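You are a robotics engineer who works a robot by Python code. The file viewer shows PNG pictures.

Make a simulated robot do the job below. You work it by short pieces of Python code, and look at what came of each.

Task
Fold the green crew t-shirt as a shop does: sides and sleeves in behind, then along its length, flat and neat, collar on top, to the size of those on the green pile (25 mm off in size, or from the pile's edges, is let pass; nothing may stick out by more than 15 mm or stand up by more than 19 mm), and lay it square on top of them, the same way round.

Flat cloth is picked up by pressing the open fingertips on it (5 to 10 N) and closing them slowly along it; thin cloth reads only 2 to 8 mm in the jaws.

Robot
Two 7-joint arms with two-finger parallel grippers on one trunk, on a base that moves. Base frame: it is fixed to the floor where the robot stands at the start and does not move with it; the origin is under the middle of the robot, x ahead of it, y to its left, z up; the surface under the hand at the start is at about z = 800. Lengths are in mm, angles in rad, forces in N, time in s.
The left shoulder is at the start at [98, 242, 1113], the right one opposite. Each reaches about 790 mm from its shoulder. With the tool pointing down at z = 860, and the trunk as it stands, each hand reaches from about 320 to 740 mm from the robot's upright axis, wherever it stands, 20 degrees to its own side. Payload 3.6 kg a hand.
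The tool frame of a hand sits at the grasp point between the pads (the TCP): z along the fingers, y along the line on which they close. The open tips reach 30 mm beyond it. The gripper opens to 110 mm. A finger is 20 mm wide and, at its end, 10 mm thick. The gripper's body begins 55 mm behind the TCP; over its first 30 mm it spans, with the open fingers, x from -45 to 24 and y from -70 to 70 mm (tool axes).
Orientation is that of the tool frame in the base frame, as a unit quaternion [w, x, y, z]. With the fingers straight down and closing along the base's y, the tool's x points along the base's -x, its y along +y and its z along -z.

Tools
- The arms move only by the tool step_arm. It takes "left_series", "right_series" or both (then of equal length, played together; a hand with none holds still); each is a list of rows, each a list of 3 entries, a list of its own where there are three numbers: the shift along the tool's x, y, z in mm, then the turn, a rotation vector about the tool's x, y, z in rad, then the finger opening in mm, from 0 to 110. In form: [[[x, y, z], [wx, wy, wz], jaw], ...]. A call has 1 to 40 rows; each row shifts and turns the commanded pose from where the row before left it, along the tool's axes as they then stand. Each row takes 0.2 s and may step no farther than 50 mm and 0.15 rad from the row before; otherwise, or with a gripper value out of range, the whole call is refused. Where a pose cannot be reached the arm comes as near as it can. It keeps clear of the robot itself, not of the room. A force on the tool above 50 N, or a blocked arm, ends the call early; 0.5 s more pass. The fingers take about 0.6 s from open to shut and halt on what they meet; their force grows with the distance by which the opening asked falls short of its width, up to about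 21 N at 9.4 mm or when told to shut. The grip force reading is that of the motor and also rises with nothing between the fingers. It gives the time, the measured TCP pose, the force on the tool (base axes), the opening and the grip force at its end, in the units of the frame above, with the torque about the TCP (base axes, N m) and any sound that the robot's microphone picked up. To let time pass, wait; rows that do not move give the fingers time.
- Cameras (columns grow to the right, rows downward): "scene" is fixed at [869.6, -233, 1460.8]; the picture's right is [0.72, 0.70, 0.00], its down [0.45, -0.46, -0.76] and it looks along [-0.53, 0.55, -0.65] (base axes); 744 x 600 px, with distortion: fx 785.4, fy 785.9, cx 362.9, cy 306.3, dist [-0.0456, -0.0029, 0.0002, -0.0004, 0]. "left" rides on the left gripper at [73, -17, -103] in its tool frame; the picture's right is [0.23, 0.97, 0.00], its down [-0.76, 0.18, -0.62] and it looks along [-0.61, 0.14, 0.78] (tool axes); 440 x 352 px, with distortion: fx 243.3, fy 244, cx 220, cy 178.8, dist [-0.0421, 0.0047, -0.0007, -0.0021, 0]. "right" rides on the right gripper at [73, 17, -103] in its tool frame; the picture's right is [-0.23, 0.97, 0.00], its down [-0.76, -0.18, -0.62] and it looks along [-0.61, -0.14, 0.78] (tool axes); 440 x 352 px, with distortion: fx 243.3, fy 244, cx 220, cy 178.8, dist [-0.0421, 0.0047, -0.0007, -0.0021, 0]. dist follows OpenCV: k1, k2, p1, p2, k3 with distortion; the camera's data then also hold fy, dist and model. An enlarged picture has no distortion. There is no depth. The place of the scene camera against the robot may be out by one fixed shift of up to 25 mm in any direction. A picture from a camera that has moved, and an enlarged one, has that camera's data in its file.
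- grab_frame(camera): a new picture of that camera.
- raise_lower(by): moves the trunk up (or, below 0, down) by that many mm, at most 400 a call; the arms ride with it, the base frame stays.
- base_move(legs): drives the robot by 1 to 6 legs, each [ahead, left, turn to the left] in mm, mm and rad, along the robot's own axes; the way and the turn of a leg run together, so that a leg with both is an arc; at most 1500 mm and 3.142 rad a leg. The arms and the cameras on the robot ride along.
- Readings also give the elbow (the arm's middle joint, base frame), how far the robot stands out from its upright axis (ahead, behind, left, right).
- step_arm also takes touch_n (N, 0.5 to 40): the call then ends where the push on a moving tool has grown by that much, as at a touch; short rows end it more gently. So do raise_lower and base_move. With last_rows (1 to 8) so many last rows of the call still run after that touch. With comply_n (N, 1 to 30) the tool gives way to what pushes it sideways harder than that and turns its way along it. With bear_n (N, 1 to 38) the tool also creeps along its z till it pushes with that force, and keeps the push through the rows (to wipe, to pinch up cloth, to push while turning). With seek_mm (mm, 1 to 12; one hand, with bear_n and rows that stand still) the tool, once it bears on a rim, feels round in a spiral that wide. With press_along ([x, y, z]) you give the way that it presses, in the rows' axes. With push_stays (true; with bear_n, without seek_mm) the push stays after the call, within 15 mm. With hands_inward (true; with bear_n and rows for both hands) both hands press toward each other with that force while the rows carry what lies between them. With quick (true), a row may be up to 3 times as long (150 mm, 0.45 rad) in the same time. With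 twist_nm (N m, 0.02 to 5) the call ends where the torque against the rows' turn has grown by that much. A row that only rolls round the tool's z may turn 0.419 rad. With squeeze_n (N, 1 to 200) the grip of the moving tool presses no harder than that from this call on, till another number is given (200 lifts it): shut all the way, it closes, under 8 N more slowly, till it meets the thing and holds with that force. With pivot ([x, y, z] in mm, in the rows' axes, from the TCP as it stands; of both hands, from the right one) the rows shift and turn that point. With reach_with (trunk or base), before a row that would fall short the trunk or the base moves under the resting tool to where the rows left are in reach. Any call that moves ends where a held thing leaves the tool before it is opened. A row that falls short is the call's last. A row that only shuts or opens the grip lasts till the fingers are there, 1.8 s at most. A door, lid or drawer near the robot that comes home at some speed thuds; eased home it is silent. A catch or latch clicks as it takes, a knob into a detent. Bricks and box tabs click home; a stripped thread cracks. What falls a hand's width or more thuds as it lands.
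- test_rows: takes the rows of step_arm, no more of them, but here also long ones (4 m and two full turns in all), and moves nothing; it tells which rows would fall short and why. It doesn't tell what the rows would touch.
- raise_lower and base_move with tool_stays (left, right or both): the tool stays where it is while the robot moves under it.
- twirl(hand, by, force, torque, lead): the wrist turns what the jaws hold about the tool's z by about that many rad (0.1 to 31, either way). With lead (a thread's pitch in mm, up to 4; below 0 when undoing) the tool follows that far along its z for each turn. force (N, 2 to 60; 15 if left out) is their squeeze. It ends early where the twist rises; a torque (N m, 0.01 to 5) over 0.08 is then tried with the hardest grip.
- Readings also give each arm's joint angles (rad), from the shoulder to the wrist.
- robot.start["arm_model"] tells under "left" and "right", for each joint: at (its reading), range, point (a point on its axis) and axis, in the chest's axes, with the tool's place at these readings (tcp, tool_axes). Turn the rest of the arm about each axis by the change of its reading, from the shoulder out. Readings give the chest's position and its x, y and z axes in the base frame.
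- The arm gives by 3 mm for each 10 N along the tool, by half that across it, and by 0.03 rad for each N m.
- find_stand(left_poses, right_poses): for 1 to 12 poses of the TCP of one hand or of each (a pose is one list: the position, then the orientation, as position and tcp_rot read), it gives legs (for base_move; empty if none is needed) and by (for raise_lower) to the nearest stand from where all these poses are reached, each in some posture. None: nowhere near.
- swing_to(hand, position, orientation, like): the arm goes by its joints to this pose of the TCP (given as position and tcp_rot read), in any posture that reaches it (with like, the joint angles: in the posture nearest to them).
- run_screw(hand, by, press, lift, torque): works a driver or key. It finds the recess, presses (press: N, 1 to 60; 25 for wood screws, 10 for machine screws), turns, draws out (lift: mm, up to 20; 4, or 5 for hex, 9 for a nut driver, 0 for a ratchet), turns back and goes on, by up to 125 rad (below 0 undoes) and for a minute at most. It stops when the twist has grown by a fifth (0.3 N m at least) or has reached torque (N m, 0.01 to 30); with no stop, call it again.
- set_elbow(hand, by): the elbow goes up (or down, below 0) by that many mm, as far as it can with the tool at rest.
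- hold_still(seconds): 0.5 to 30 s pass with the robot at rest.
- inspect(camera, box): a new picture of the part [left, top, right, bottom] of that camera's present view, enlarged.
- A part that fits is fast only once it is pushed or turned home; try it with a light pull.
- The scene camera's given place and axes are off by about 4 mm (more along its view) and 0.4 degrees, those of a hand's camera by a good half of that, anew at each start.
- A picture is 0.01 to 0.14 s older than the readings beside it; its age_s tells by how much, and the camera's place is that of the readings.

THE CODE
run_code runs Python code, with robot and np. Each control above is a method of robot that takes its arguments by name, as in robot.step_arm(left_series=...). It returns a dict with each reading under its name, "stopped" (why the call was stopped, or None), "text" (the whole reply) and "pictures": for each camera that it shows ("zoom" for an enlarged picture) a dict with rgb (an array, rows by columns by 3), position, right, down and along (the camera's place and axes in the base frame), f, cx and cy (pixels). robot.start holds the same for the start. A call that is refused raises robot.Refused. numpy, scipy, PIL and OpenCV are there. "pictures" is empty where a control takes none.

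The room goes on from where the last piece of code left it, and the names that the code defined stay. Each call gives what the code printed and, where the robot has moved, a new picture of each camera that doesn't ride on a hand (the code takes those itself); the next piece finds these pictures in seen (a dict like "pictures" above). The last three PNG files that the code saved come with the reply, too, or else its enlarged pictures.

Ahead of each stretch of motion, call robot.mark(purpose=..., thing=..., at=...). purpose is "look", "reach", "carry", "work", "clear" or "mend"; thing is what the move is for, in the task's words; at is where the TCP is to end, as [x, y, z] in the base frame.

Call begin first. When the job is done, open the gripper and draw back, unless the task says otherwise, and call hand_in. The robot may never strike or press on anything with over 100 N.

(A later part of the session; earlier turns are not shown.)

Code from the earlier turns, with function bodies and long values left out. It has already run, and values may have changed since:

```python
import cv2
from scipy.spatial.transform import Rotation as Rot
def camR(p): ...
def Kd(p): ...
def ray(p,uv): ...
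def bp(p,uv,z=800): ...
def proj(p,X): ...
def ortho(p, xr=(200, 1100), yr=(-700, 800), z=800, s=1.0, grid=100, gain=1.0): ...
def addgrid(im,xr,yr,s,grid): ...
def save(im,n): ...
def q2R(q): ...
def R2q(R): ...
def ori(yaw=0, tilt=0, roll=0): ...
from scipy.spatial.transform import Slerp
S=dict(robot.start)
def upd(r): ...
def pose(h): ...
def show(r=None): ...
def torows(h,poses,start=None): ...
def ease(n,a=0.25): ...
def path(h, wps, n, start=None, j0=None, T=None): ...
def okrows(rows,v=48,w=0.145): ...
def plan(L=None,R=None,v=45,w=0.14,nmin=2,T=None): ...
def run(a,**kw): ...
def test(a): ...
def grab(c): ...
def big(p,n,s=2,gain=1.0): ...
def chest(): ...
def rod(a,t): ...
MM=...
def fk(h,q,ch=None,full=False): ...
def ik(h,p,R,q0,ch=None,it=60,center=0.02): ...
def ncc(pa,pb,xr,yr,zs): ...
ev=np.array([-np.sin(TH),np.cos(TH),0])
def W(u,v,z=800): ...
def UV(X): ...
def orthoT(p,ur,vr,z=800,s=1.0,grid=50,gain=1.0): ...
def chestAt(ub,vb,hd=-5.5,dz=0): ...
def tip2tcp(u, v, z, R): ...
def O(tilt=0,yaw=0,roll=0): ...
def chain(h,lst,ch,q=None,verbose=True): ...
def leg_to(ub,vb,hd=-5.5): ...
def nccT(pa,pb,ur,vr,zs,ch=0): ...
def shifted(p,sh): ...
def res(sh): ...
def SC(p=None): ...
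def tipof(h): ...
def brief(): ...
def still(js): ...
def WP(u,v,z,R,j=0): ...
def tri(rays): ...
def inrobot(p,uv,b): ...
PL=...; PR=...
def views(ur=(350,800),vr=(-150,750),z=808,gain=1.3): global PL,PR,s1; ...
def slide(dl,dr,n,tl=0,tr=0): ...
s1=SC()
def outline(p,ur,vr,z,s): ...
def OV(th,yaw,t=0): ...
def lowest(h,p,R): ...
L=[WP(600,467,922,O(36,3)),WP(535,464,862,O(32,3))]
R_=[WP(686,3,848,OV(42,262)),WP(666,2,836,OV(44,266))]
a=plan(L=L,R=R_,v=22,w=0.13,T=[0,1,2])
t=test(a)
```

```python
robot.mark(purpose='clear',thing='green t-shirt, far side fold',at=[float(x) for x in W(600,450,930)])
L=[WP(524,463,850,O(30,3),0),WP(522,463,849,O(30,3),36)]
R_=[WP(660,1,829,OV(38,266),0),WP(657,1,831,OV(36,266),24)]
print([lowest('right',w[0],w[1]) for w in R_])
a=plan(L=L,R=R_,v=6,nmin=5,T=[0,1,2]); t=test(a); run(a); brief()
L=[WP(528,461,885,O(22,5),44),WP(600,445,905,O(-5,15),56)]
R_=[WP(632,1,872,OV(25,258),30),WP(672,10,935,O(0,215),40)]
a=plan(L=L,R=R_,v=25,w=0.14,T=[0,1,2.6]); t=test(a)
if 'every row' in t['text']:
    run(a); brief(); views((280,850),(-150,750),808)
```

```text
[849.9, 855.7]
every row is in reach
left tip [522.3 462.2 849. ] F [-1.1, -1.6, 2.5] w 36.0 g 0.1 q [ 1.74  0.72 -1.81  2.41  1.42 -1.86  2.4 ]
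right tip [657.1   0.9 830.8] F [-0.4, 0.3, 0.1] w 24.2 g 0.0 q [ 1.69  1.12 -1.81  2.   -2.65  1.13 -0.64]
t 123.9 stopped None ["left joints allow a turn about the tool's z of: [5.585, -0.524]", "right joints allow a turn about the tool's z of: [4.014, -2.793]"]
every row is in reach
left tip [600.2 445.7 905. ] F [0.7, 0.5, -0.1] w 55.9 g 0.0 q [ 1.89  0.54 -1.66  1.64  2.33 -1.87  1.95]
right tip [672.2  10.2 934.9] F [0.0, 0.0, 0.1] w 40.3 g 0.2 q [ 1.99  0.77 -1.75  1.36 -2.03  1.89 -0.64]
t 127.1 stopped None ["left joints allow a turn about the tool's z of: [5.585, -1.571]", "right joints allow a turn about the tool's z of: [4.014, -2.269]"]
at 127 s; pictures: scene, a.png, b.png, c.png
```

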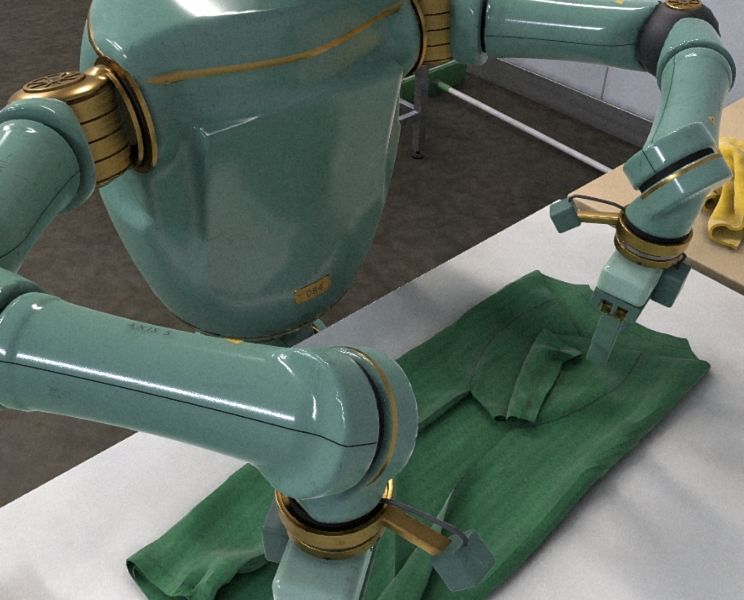

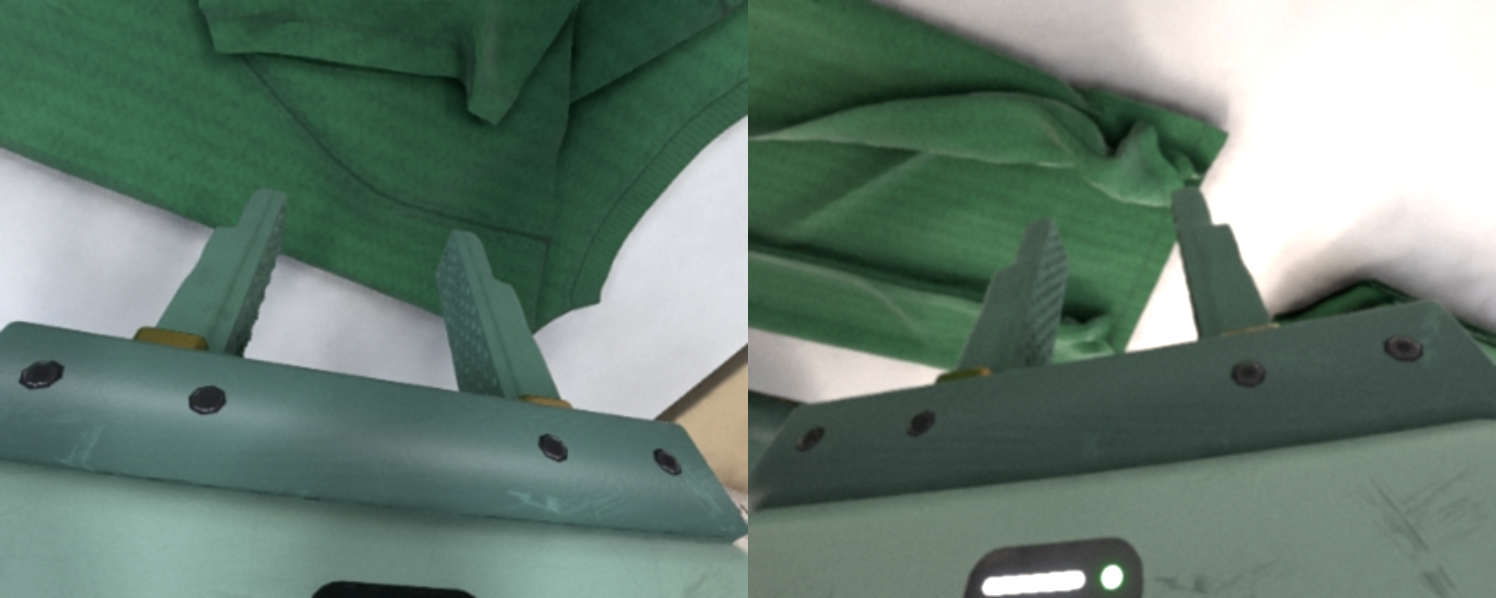

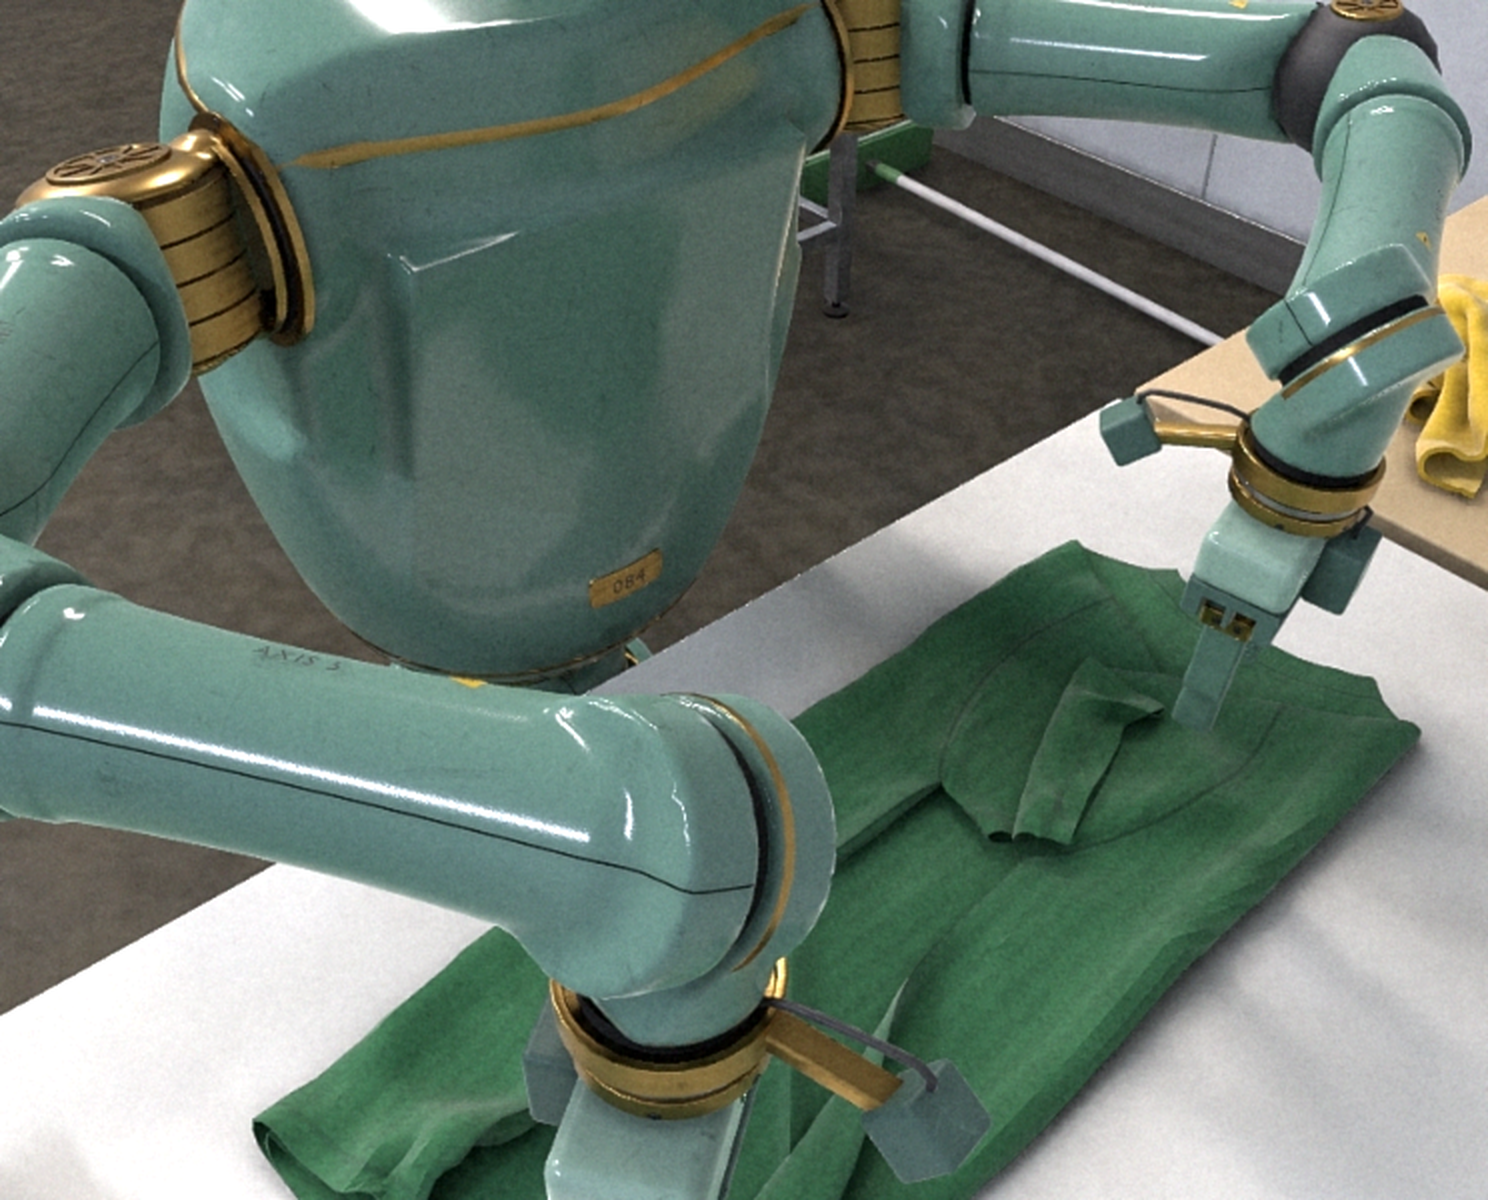

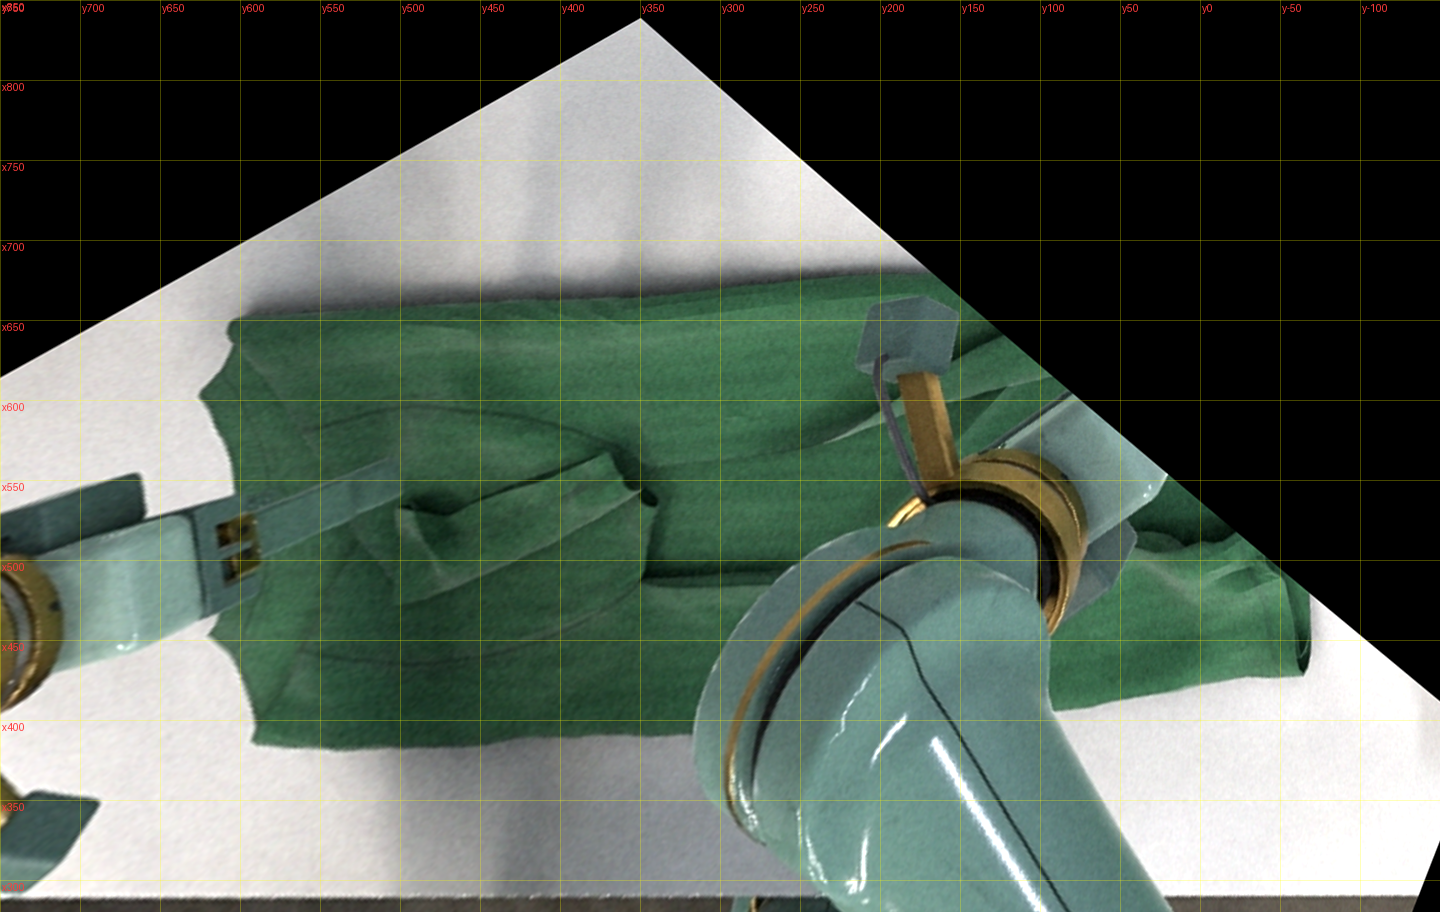

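```python
Zb=robot.inspect(camera='right',box=[0,0,310,235])['pictures']['zoom']; big(Zb,'a.png',3,gain=1.4)
save(orthoT(Zb,(400,780),(-120,330),806,3,gain=1.4),'b.png')
save(orthoT(PL,(480,720),(300,660),815,3,gain=1.4),'c.png')
```

```text
at 127 s; pictures: a.png, b.png, c.png
```

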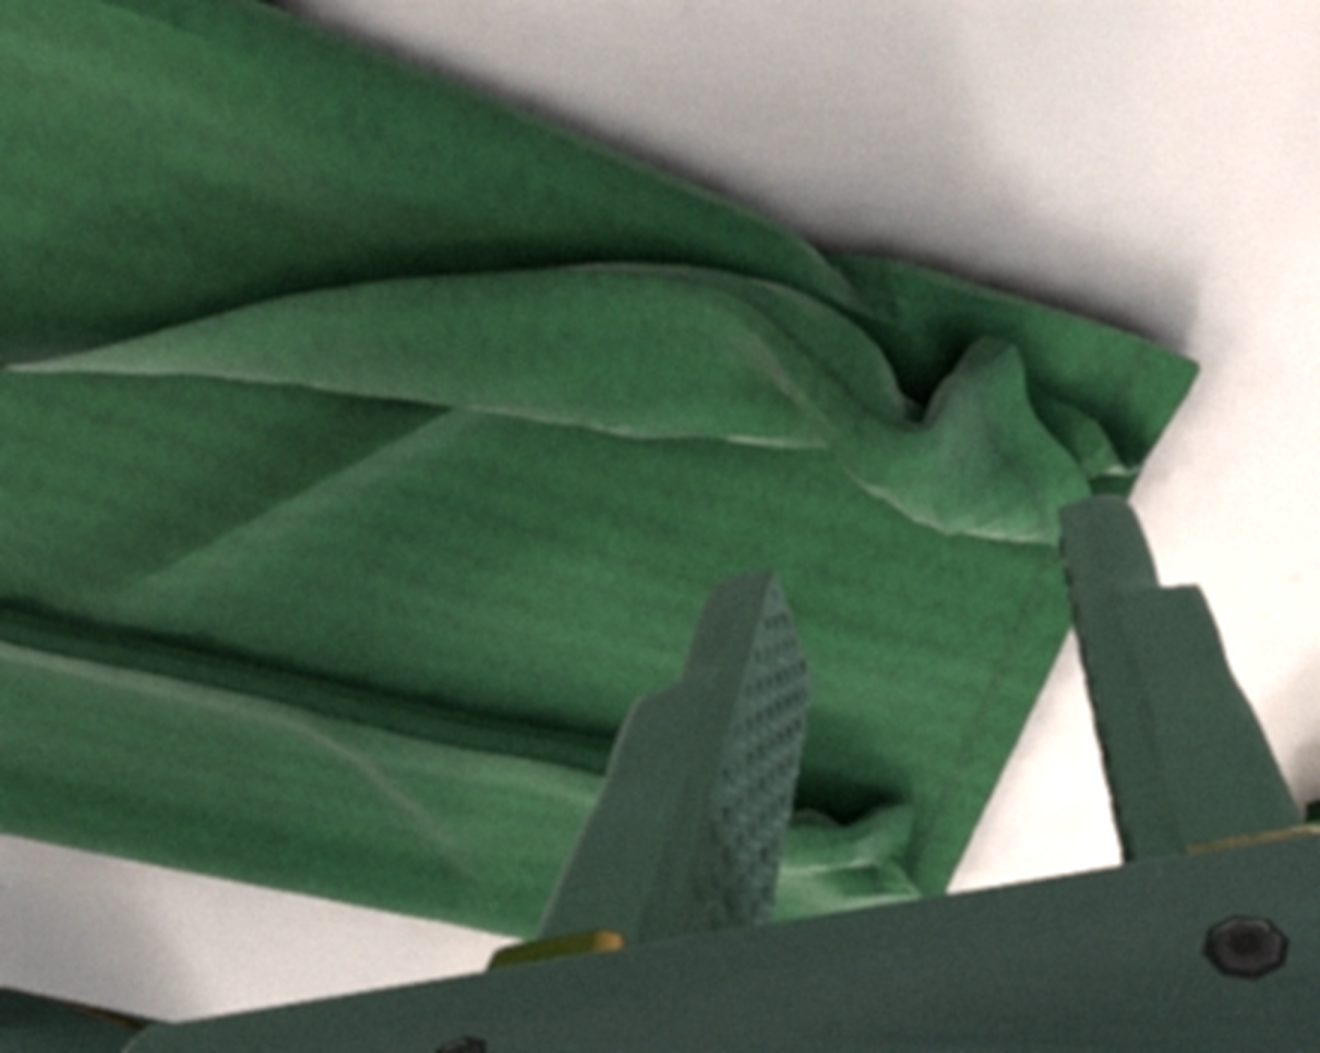

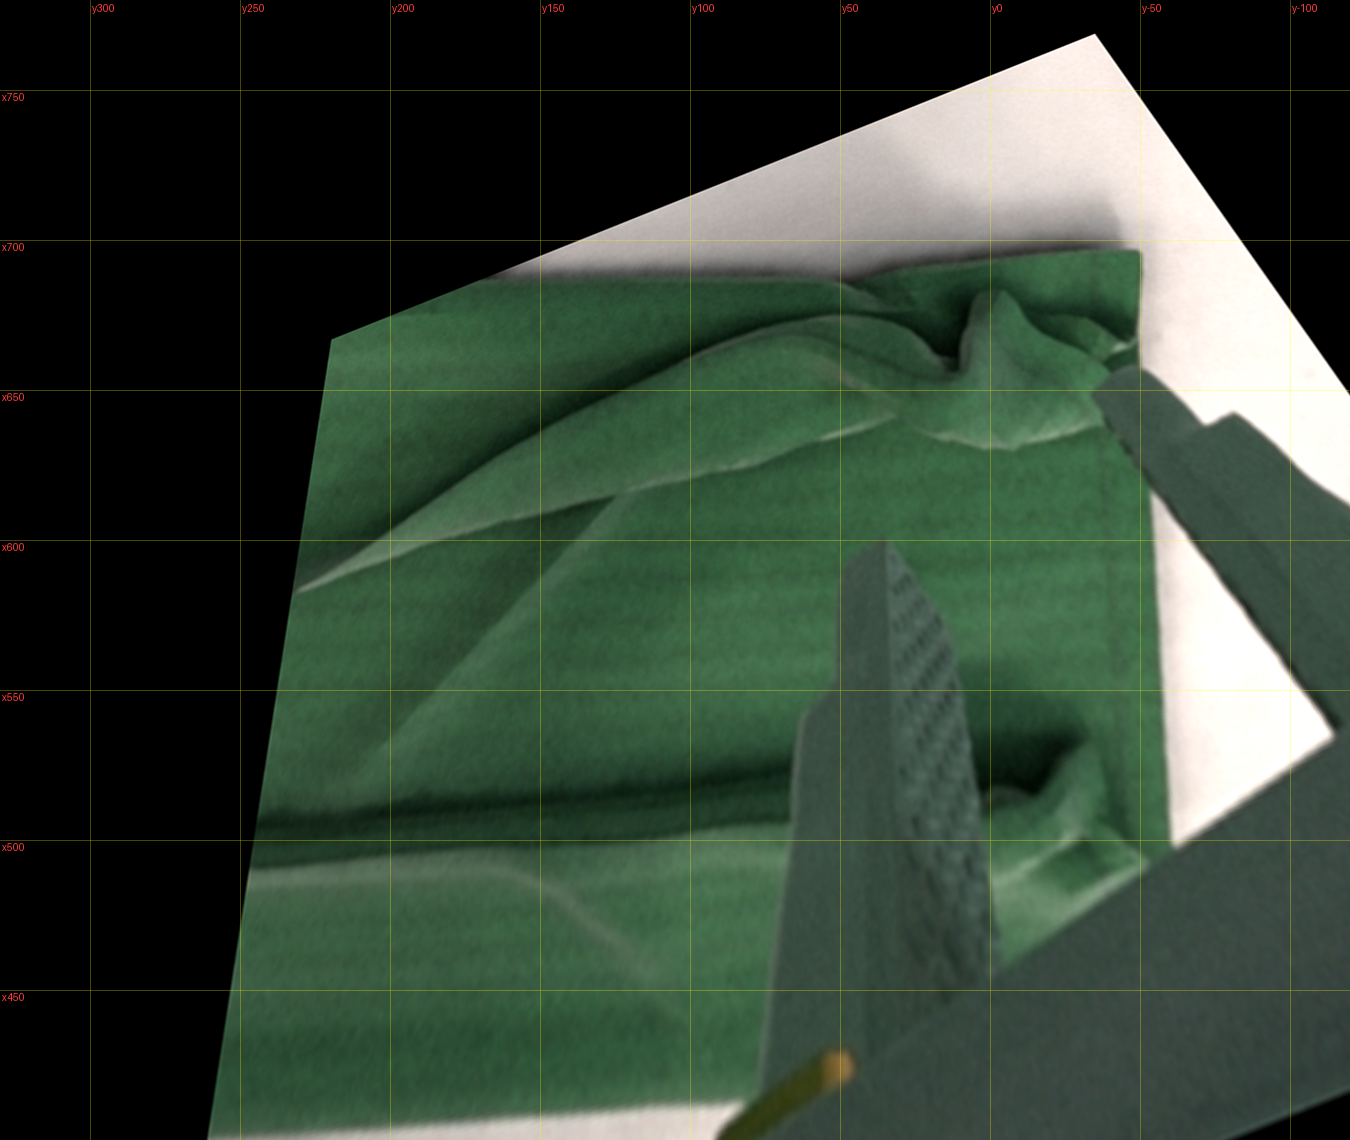

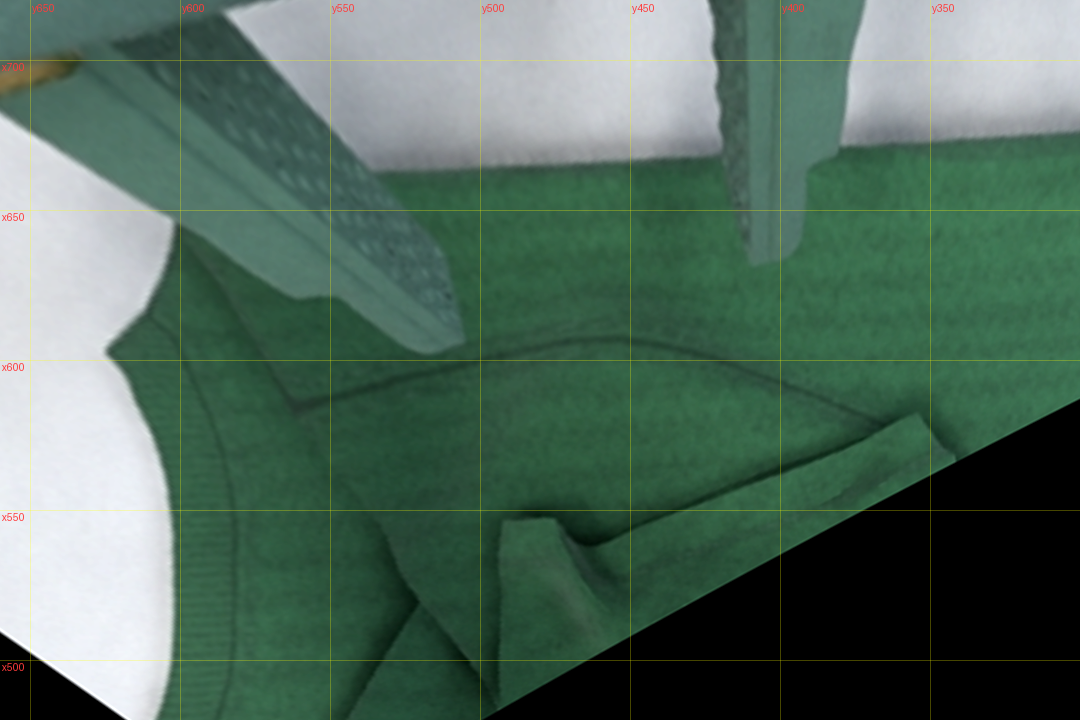

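```python
robot.mark(purpose='work',thing='green t-shirt, smooth far cuff and side edge',at=[float(x) for x in W(440,425,880)])
OLs=O(-20,18); ORs=O(13,184)
L=[WP(602,442,860,O(-14,17),70),WP(594,441,819,OLs,70)]
R_=[WP(700,48,870,O(8,192),110),WP(702,58,825,ORs,110)]
a=plan(L=L,R=R_,v=20,w=0.14,T=[0,1.6,2.4]); t=test(a)
if 'every row' in t['text']:
    run(a); brief(); A1=(grab('left'),grab('right'))
    L=[WP(570,438,817,OLs,70),WP(510,430,816,OLs,70),WP(440,422,817,OLs,70),WP(425,422,865,OLs,70)]
    R_=[WP(672,55,817,ORs,110),WP(625,46,812,ORs,110),WP(565,32,811,ORs,110),WP(555,30,870,O(5,184),110)]
    a=plan(L=L,R=R_,v=14,w=0.14,T=[0,0.5,1.5,2.7,3.4]); t=test(a)
    if 'every row' in t['text']:
        run(a); brief(); views((280,850),(-150,750),808)
        save(np.clip(np.vstack([np.hstack([cv2.resize(p['rgb'],None,fx=1.7,fy=1.7) for p in pp]) for pp in [A1,(PL,PR)]])*1.3,0,255).astype(np.uint8),'a.png')
```

```text
every row is in reach
left tip [593.8 440.8 818.5] F [1.7, 0.7, -0.7] w 71.3 g 0.2 q [ 1.68  0.47 -1.68  1.39  2.42 -1.84  1.79]
right tip [702.1  58.3 825.1] F [-0.1, -0.5, -0.1] w 109.9 g 0.1 q [ 1.74  0.39 -1.78  0.8  -2.    1.94 -0.32]
t 129.5 stopped None ["left joints allow a turn about the tool's z of: [5.411, -1.571]", "right joints allow a turn about the tool's z of: [3.491, -2.618]"]
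every row is in reach
left tip [425.2 421.3 864.6] F [1.5, 0.9, -0.6] w 70.3 g 0.1 q [ 1.8   0.66 -1.71  2.15  2.34 -1.65  2.26]
right tip [554.5  29.8 870.1] F [-0.1, -0.2, 0.0] w 109.9 g 0.1 q [ 1.82  0.99 -1.68  1.88 -2.12  1.88  0.22]
t 134.8 stopped None ["left joints allow a turn about the tool's z of: [6.109, -1.571]", "right joints allow a turn about the tool's z of: [3.142, -3.316]"]
at 135 s; pictures: scene, b.png, c.png, a.png
```

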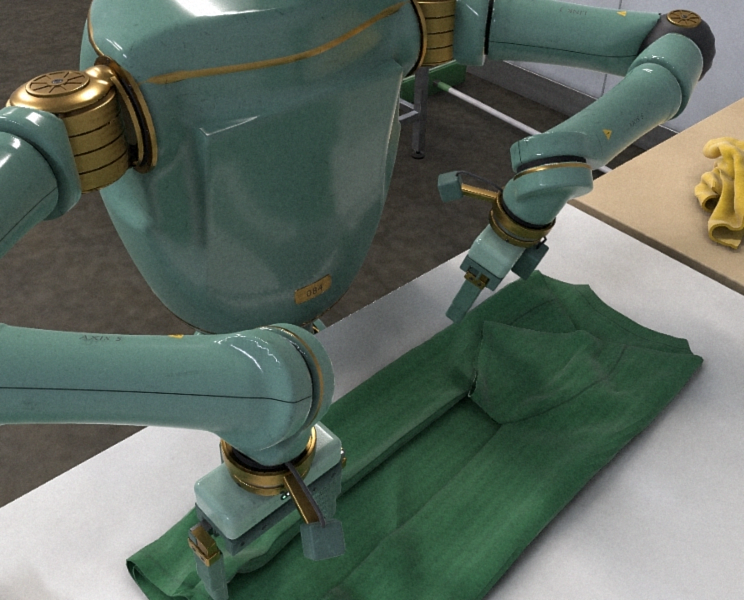

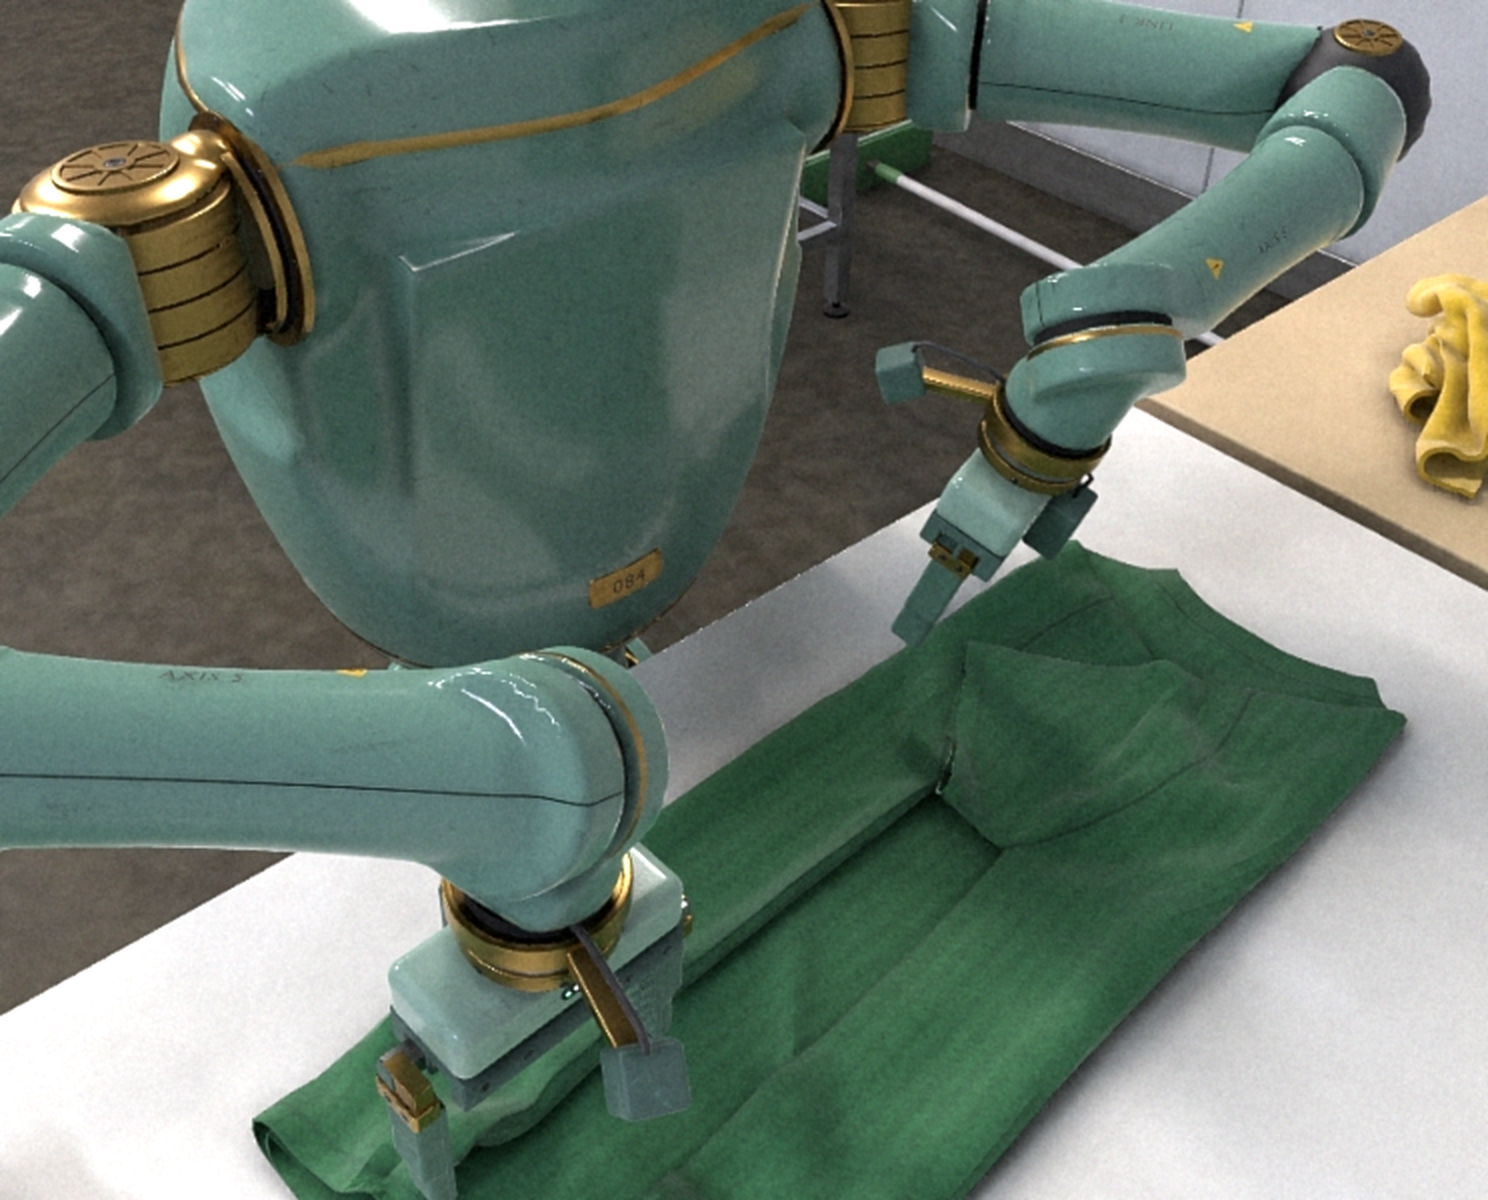

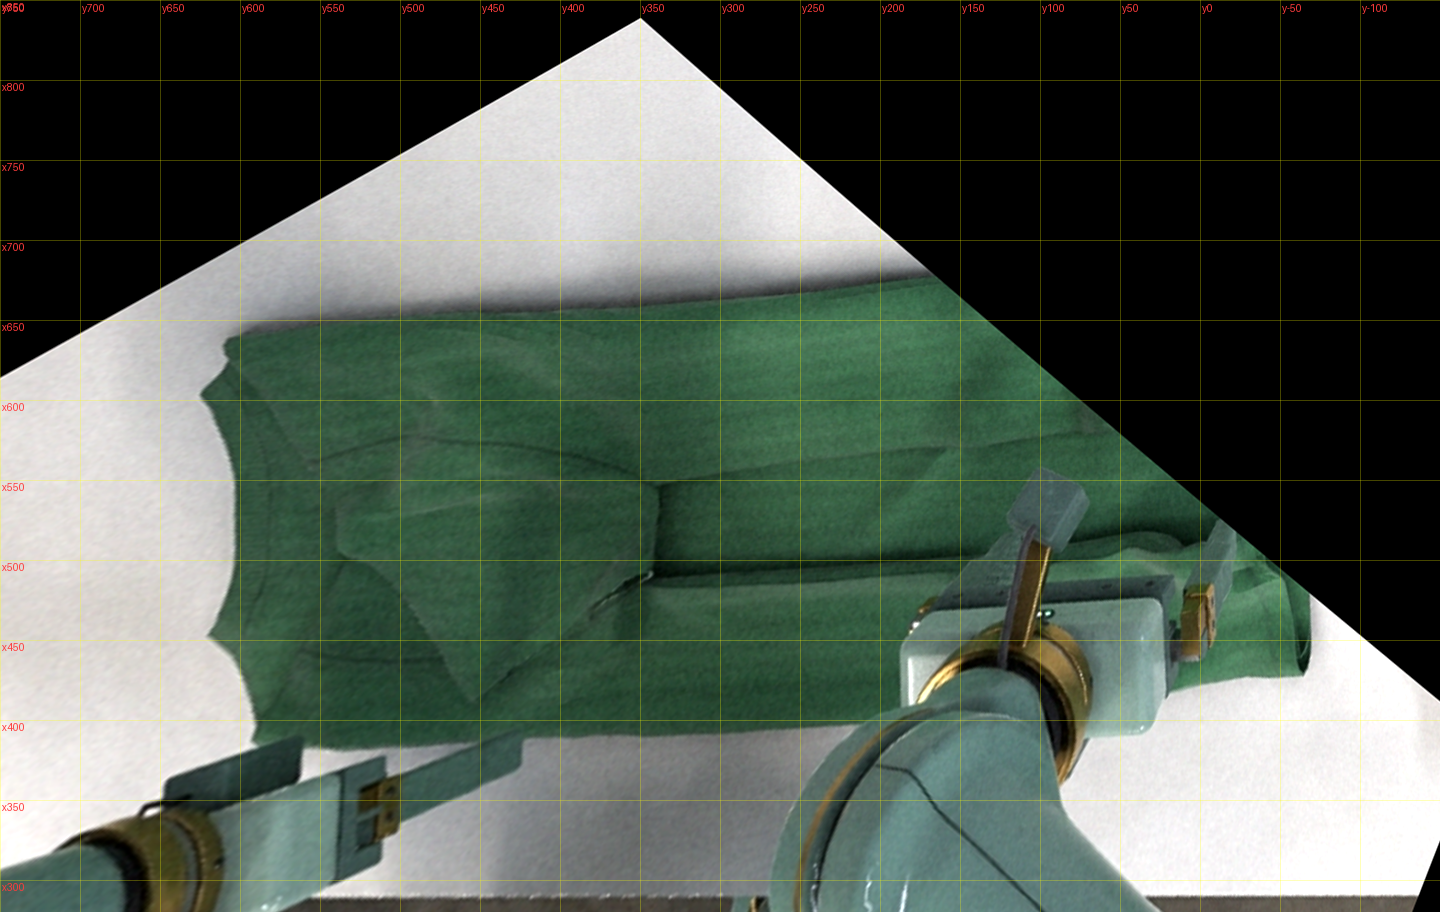

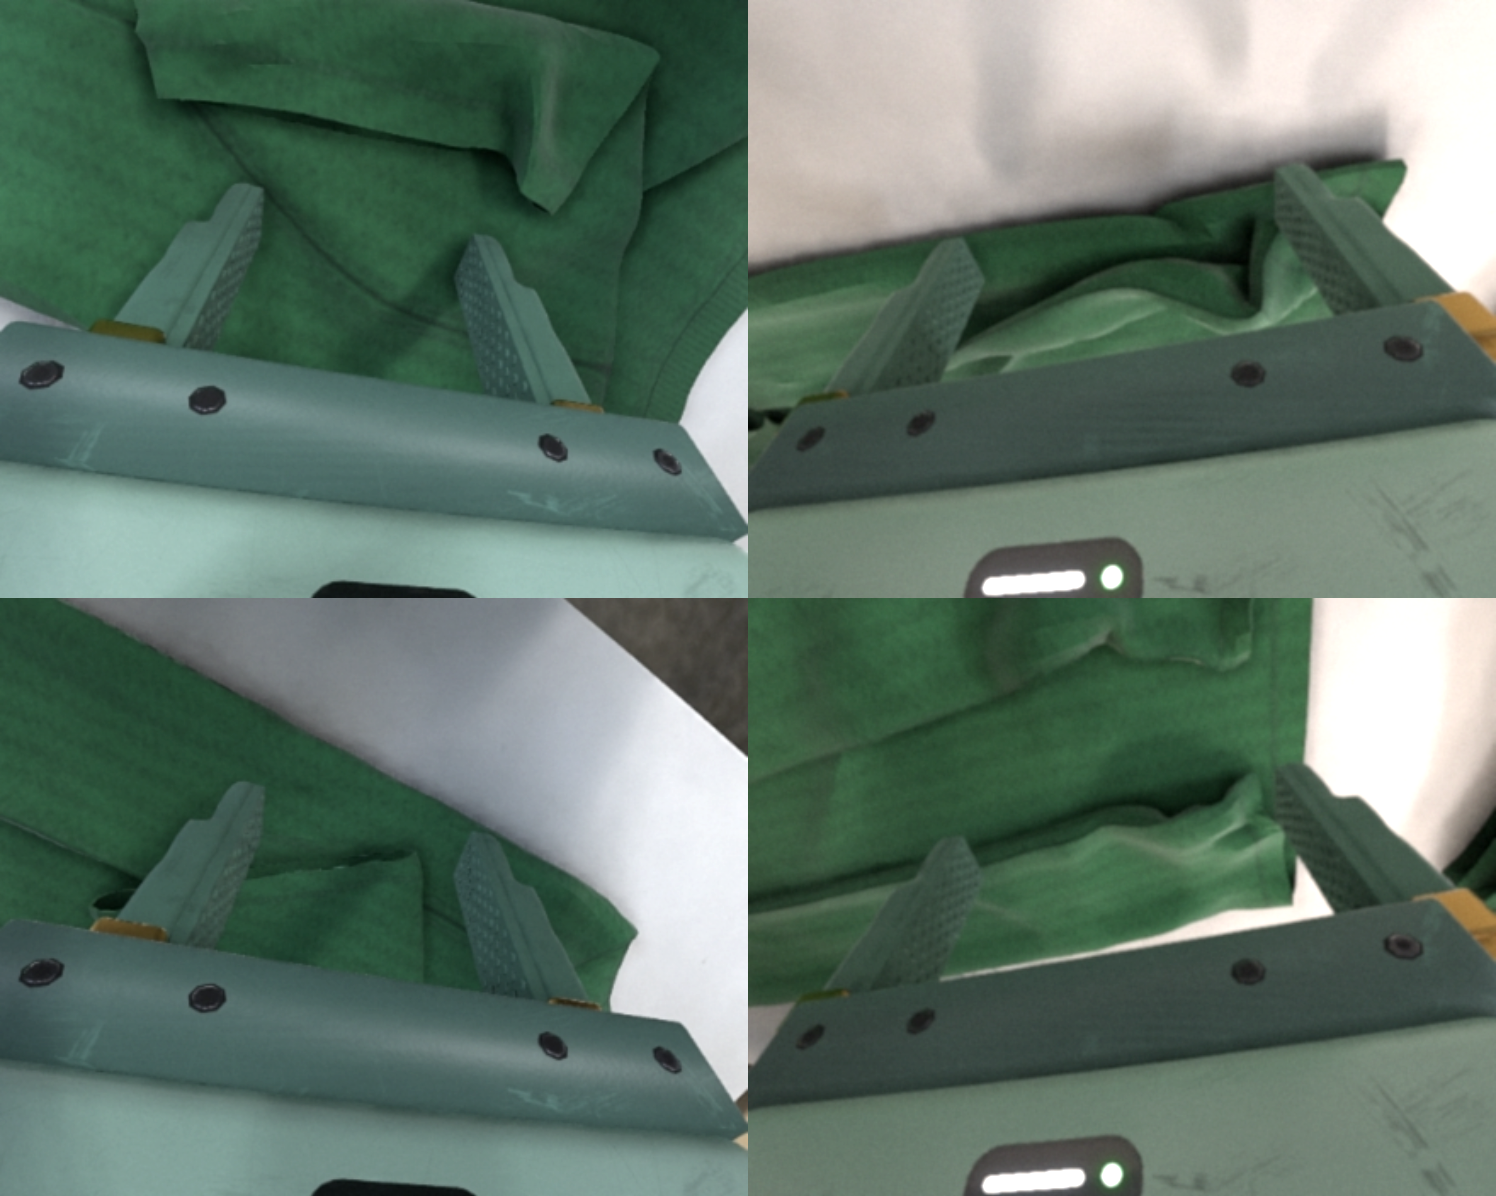

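```python
def seq(h,steps,q=None,verbose=True):
    # steps: (tcp, R, chest) ; interpolates tool and chest
    q=np.array(S[h+'_joint angles']) if q is None else q
    ch0=chest(); p0,R0=fk(h,q,ch0); R0=Rot.from_matrix(R0); out=[]
    for p,R,ch in steps:
        sl=Slerp([0,1],Rot.concatenate([R0,R])); cs=Slerp([0,1],Rot.from_matrix([ch0[1],ch[1]])); em=0
        for s in np.linspace(0,1,6)[1:]:
            c=(ch0[0]+(ch[0]-ch0[0])*s,cs(s).as_matrix())
            q,e,er=ik(h,p0+(p-p0)*s,sl(s),q,c,it=22); em=max(em,e+er*200)
        pts=fk(h,q,ch,True)[2]; out.append((em,q.copy(),pts))
        if verbose: print(' ',h[0],UV(p),np.round(q,2),'err',round(em,1),'elb',UV(pts[3]))
        p0,R0,ch0=p,R,ch
    return out
def segd(a,b,c,d):
    t=np.linspace(0,1,15); A=a+np.outer(t,b-a); B=c+np.outer(t,d-c); return np.linalg.norm(A[:,None]-B[None],axis=2).min()
def pair(cu,cv,z,ang,sep=185):
    # ang: direction of (left - right) in table axes, degrees
    d=np.array([np.cos(np.radians(ang)),np.sin(np.radians(ang))])*sep/2
    return (cu+d[0],cv+d[1],z),(cu-d[0],cv-d[1],z)
def scenario(a0,turn,yl,yr,ub=55,dz=(0,150,280)):
    st=[]
    K=[(557,-15,900,0,chestAt(ub,110)),(557,-15,800,0,chestAt(ub,110)),(538,275,1090,0,chestAt(ub,130,dz=dz[0])),(538,275,1090,0,chestAt(ub,420,dz=dz[0])),(518,560,810,0,chestAt(ub,420)),(518,620,810,0,chestAt(ub,420)),
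       (530,330,1200,0,chestAt(ub,420,dz=dz[2])),(530,0,1230,turn/2,chestAt(ub,0,dz=dz[2])),(501,-500,1200,turn,chestAt(ub,-370,dz=dz[2])),(501,-235,860,turn,chestAt(ub,-370,dz=0)),(501,-160,860,turn,chestAt(ub,-370,dz=0))]
    SL=[];SR=[]
    for cu,cv,z,t,ch in K:
        l,r=pair(cu,cv,z,a0+t); SL.append((tip2tcp(*l,O(0,yl+t)),O(0,yl+t),ch)); SR.append((tip2tcp(*r,O(0,yr+t)),O(0,yr+t),ch))
    if abs(yl-18)>100: SL=[(tip2tcp(500,300,950,O(0)),O(0,-80),chest())]+SL; SR=[(pose('right')[0],pose('right')[1],chest())]+SR
    if abs(yr-184)>100: SR=[(tip2tcp(550,30,950,O(0)),O(0,275),chest())]+SR; SL=[(pose('left')[0],pose('left')[1],chest())]+SL
    a=seq('left',SL); b=seq('right',SR)
    print('forearm gaps',[round(segd(x[2][3],x[2][5],y[2][3],y[2][5])) for x,y in zip(a,b)])
print('left far, CCW'); scenario(4,176,-176,184)
print('left near, CW'); scenario(184,-184,4,364)
```

```text
left far, CCW
  l [500. 300. 980.] [ 1.88  0.19 -1.49  1.81  2.36 -2.02  0.9 ] err 0.0 elb [ 486.9  588.  1144.2]
  l [649.3  -8.5 930. ] [ 1.8  -0.38 -1.57  0.5   2.18 -1.88 -1.58] err 18.5 elb [ 431.1  208.4 1117. ]
  l [649.3  -8.5 830. ] [ 1.57 -0.38 -1.44  0.47  1.82 -1.74 -1.67] err 26.6 elb [ 425.2  208.6 1055.5]
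  l [ 630.3  281.5 1120. ] [ 2.18  0.41 -1.57  1.23  2.72 -2.32 -1.37] err 0.0 elb [ 427.3  470.3 1226.6]
  l [ 630.3  281.5 1120. ] [ 2.22 -0.38 -1.67  0.46  2.71 -2.12 -1.43] err 51.8 elb [ 407.2  518.5 1226.4]
  l [610.3 566.5 840. ] [ 1.57  0.52 -1.51  1.52  1.96 -1.83 -1.5 ] err 0.0 elb [ 430.5  792.3 1052. ]
  l [610.3 626.5 840. ] [ 1.54  0.67 -1.47  1.57  1.96 -1.83 -1.6 ] err 0.0 elb [ 407.9  832.3 1052.1]
  l [ 622.3  336.5 1230. ] [ 1.79 -0.21 -1.46  0.84  2.18 -2.03 -1.35] err 0.0 elb [ 451.8  569.4 1398.1]
  l [ 526.8   92.4 1260. ] [ 2.05  0.5  -1.71  1.86  2.36 -1.81  0.36] err 0.0 elb [ 431.3  365.2 1465. ]
  l [ 408.5 -500.  1230. ] [ 2.12 -0.2  -1.76  1.64  2.35 -1.55  2.23] err 0.0 elb [ 437.1 -219.8 1486.9]
  l [ 408.5 -235.   890. ] [ 1.99  0.67 -1.91  2.38  1.98 -1.56  2.14] err 0.0 elb [ 410.3   44.6 1155.2]
  l [ 408.5 -160.   890. ] [ 1.87  1.   -1.8   2.45  2.   -1.72  1.97] err 0.0 elb [ 344.3  119.1 1122.5]
  r [555.1  30.  900.2] [ 1.88  0.99 -1.76  1.88 -2.07  1.83  0.24] err 0.0 elb [ 369.2 -170.7 1124.9]
  r [464.7 -21.5 930. ] [ 1.93  0.68 -1.7   2.17 -2.06  1.78  0.86] err 0.0 elb [ 411.8 -304.8 1145.5]
  r [464.7 -21.5 830. ] [ 1.77  0.64 -1.88  2.12 -2.21  1.56  0.98] err 0.0 elb [ 419.3 -295.7 1100.4]
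  r [ 445.7  268.5 1120. ] [ 2.36 -0.22 -1.55  1.26 -1.67  2.01  0.77] err 0.0 elb [ 402.8  -15.5 1275.2]
  r [ 445.7  268.5 1120. ] [ 2.41  0.71 -1.61  2.04 -1.69  2.08  0.58] err 0.0 elb [ 360.8   -3.6 1260.7]
  r [425.7 553.5 840. ] [ 1.79 -0.23 -1.84  1.54 -2.02  1.55  1.24] err 0.0 elb [ 450.3  275.3 1105.7]
  r [425.7 613.5 840. ] [ 1.49 -0.38 -1.57  1.27 -2.5   1.94  0.95] err 3.0 elb [ 419.1  321.3 1032. ]
  r [ 437.7  323.5 1230. ] [ 1.98  0.57 -1.67  2.21 -1.99  1.78  1.01] err 0.0 elb [ 426.8   35.4 1443.9]
  r [ 533.2  -92.4 1260. ] [ 2.13  0.48 -1.81  1.83 -1.82  1.71 -0.83] err 0.0 elb [ 428.3 -360.1 1483.4]
  r [ 593.5 -500.  1230. ] [ 2.08  0.49 -1.9   1.62 -1.81  1.65 -2.57] err 0.0 elb [ 430.9 -734.7 1467.8]
  r [ 593.5 -235.   890. ] [ 1.83 -0.37 -1.84  0.73 -1.85  1.7  -2.58] err 0.0 elb [ 433.4 -473.1 1117.9]
  r [ 593.5 -160.   890. ] [ 1.75 -0.38 -1.65  0.74 -2.07  1.7  -2.44] err 73.4 elb [ 430.9 -468.7 1100.4]
forearm gaps [289, 139, 141, 140, 153, 153, 143, 157, 185, 153, 154, 180]
left near, CW
  l [428.7 422.3 895.2] [ 1.84  0.65 -1.77  2.15  2.34 -1.6   2.23] err 0.0 elb [ 442.6  723.3 1121.1]
  l [464.7 -21.5 930. ] [ 1.93 -0.18 -1.69  1.46  2.26 -1.73  2.23] err 0.0 elb [ 451.2  265.9 1153. ]
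  l [464.7 -21.5 830. ] [ 1.64 -0.19 -1.72  1.41  1.97 -1.72  2.21] err 0.0 elb [ 449.2  264.3 1063.8]
  l [ 445.7  268.5 1120. ] [ 2.55  0.66 -1.77  2.03  2.84 -1.92  1.99] err 0.1 elb [ 347.9  540.4 1290.7]
  l [ 445.7  268.5 1120. ] [ 2.3  -0.27 -1.48  1.2   2.77 -2.1   2.31] err 0.0 elb [ 406.2  551.  1260. ]
  l [425.7 553.5 840. ] [ 1.76  0.68 -1.85  2.28  1.84 -1.62  2.18] err 0.0 elb [ 412.9  834.9 1097. ]
  l [425.7 613.5 840. ] [ 1.66  0.92 -1.75  2.34  1.83 -1.71  2.04] err 0.0 elb [ 362.6  891.6 1080.2]
  l [ 437.7  323.5 1230. ] [ 2.01 -0.07 -1.69  1.69  2.3  -1.7   2.32] err 0.0 elb [ 454.7  610.1 1457.9]
  l [ 526.8   92.4 1260. ] [ 1.86  0.5  -1.47  1.86  2.37 -2.07  0.53] err 0.0 elb [ 439.1  366.1 1415.2]
  l [ 593.5 -500.  1230. ] [ 1.74 -0.34 -1.34  0.78  2.09 -2.12 -1.32] err 0.0 elb [ 437.3 -258.7 1386. ]
  l [ 593.5 -235.   890. ] [ 1.63  0.53 -1.46  1.63  2.08 -1.97 -1.41] err 0.0 elb [ 432.6    5.5 1072. ]
  l [ 593.5 -160.   890. ] [ 1.65  0.73 -1.49  1.68  2.09 -1.92 -1.57] err 0.0 elb [ 402.6   57.6 1081.5]
  r [550.  30. 980.] [ 2.13  1.03 -1.81  1.96 -2.    1.9  -1.36] err 0.0 elb [ 349.9 -179.1 1167.9]
  r [649.3  -8.5 930. ] [ 1.99  0.35 -1.89  1.31 -1.82  1.66 -2.81] err 0.0 elb [ 450.3 -213.7 1165.8]
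  r [649.3  -8.5 830. ] [ 1.82  0.32 -1.95  1.25 -1.84  1.46 -2.73] err 0.0 elb [ 457.3 -204.6 1112. ]
  r [ 630.3  281.5 1120. ] [ 2.24 -0.38 -1.73  0.52 -1.78  2.07 -2.98] err 58.1 elb [ 405.8   31.  1229.8]
  r [ 630.3  281.5 1120. ] [ 2.51  0.35 -2.14  1.27 -1.43  1.81 -2.98] err 34.6 elb [ 389.    93.  1300.2]
  r [610.3 566.5 840. ] [ 1.65 -0.38 -1.68  0.63 -2.12  1.69 -2.69] err 21.5 elb [ 428.1  321.2 1071.2]
  r [610.3 626.5 840. ] [ 1.65 -0.38 -1.67  0.68 -2.12  1.62 -2.53] err 82.2 elb [ 428.   321.2 1070.6]
  r [ 622.3  336.5 1230. ] [ 2.03  0.32 -1.85  1.4  -1.83  1.7  -2.7 ] err 22.5 elb [ 450.7  106.2 1456.9]
  r [ 533.2  -92.4 1260. ] [ 2.05  0.49 -1.71  1.83 -1.92  1.81 -0.86] err 0.0 elb [ 432.5 -363.4 1463.9]
  r [ 408.5 -500.  1230. ] [ 1.94  0.69 -1.62  2.37 -2.03  1.84  1.09] err 0.0 elb [ 408.  -789.1 1431.7]
  r [ 408.5 -235.   890. ] [ 1.87 -0.22 -1.74  1.62 -2.    1.66  1.32] err 0.0 elb [ 450.4 -516.6 1131.6]
  r [ 408.5 -160.   890. ] [ 1.74 -0.38 -1.64  1.34 -2.14  1.78  1.22] err 30.0 elb [ 430.8 -468.7 1097.9]
forearm gaps [427, 126, 131, 136, 109, 144, 168, 141, 185, 156, 154, 146]
at 135 s; pictures: none, as the robot has not moved
```

```python
Q0={'left':np.array([1.7,0.5,-1.6,1.6,2.0,-1.8,0.]),'right':np.array([1.8,0.5,-1.7,1.6,-2.0,1.7,0.])}
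import copy
def feas(h,p,R,ch):
    rg=MM[h]['rg'].copy(); MM[h]['rg'][6]=[-9,9]
    q,e,er=ik(h,p,R,Q0[h],ch,it=30); MM[h]['rg'][:]=rg
    return e<1.5 and er<0.01 and q[3]>0.35,q
for far in ['left','right']:
  for hd in ([-25,-12,0] if far=='left' else [0,12,25]):
    ch=chestAt(70,0,-5.5+hd)
    for z,cu in [(810,520),(810,557),(1080,540)]:
        ok=[]
        for v in range(-500,501,25):
            l,r=pair(cu,v,z,4 if far=='left' else 184)
            if feas('left',W(l[0],l[1],z+30),O(0,0),ch)[0] and feas('right',W(r[0],r[1],z+30),O(0,0),ch)[0]: ok.append(v)
        print(far,'far, heading',hd,'z',z,'cu',cu,(min(ok),max(ok),len(ok)) if ok else None)
```

```text
left far, heading -25 z 810 cu 520 (-300, 25, 14)
left far, heading -25 z 810 cu 557 (-275, 25, 13)
left far, heading -25 z 1080 cu 540 (-250, 25, 12)
left far, heading -12 z 810 cu 520 (-225, 125, 15)
left far, heading -12 z 810 cu 557 (-175, 100, 12)
left far, heading -12 z 1080 cu 540 (-175, 100, 12)
left far, heading 0 z 810 cu 520 (-125, 175, 13)
left far, heading 0 z 810 cu 557 (-100, 175, 12)
left far, heading 0 z 1080 cu 540 (-75, 175, 11)
right far, heading 0 z 810 cu 520 (-175, 125, 13)
right far, heading 0 z 810 cu 557 (-175, 75, 11)
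right far, heading 0 z 1080 cu 540 (-175, 75, 11)
right far, heading 12 z 810 cu 520 (-100, 200, 13)
right far, heading 12 z 810 cu 557 (-100, 175, 12)
right far, heading 12 z 1080 cu 540 (-100, 150, 11)
right far, heading 25 z 810 cu 520 (-25, 275, 13)
right far, heading 25 z 810 cu 557 (0, 250, 11)
right far, heading 25 z 1080 cu 540 (-25, 225, 11)
at 135 s; pictures: none, as the robot has not moved
```

```python
def tr2(pa,ua,pb,ub):
    X,e=tri([(np.array(pa['position']),ray(pa,[ua])[0]),(np.array(pb['position']),ray(pb,[ub])[0])]); return UV(X),e[0]
print('far cuff tip',tr2(s1,(967/2,643/2),PL,(415/1.7,255/1.7)))
print('near shoulder',tr2(s1,(1075/2,540/2),PL,(636/1.7,333/1.7)))
print('cuff low',tr2(s1,(938/2,793/2),PL,(92/1.7,314/1.7)))
print('hem loop',tr2(s1,(254/2,1123/2),PR,(545/1.7,305/1.7)))
Z1s=robot.inspect(camera='scene',box=[110,500,260,600])['pictures']['zoom']; big(Z1s,'a.png',gain=1.5)
Z2s=robot.inspect(camera='scene',box=[450,260,720,470])['pictures']['zoom']; big(Z2s,'b.png',gain=1.5)
Z3=robot.inspect(camera='right',box=[150,0,370,200])['pictures']['zoom']; big(Z3,'c.png',3,gain=1.3)
```

```text
far cuff tip (array([419.9, 448.2, 816.1]), 2.4)
near shoulder (array([396. , 580.5, 819.9]), 1.4)
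cuff low (array([511.1, 327.7, 833.7]), 5.0)
hem loop (array([431.8, -65.7, 805. ]), 2.7)
at 135 s; pictures: a.png, b.png, c.png
```

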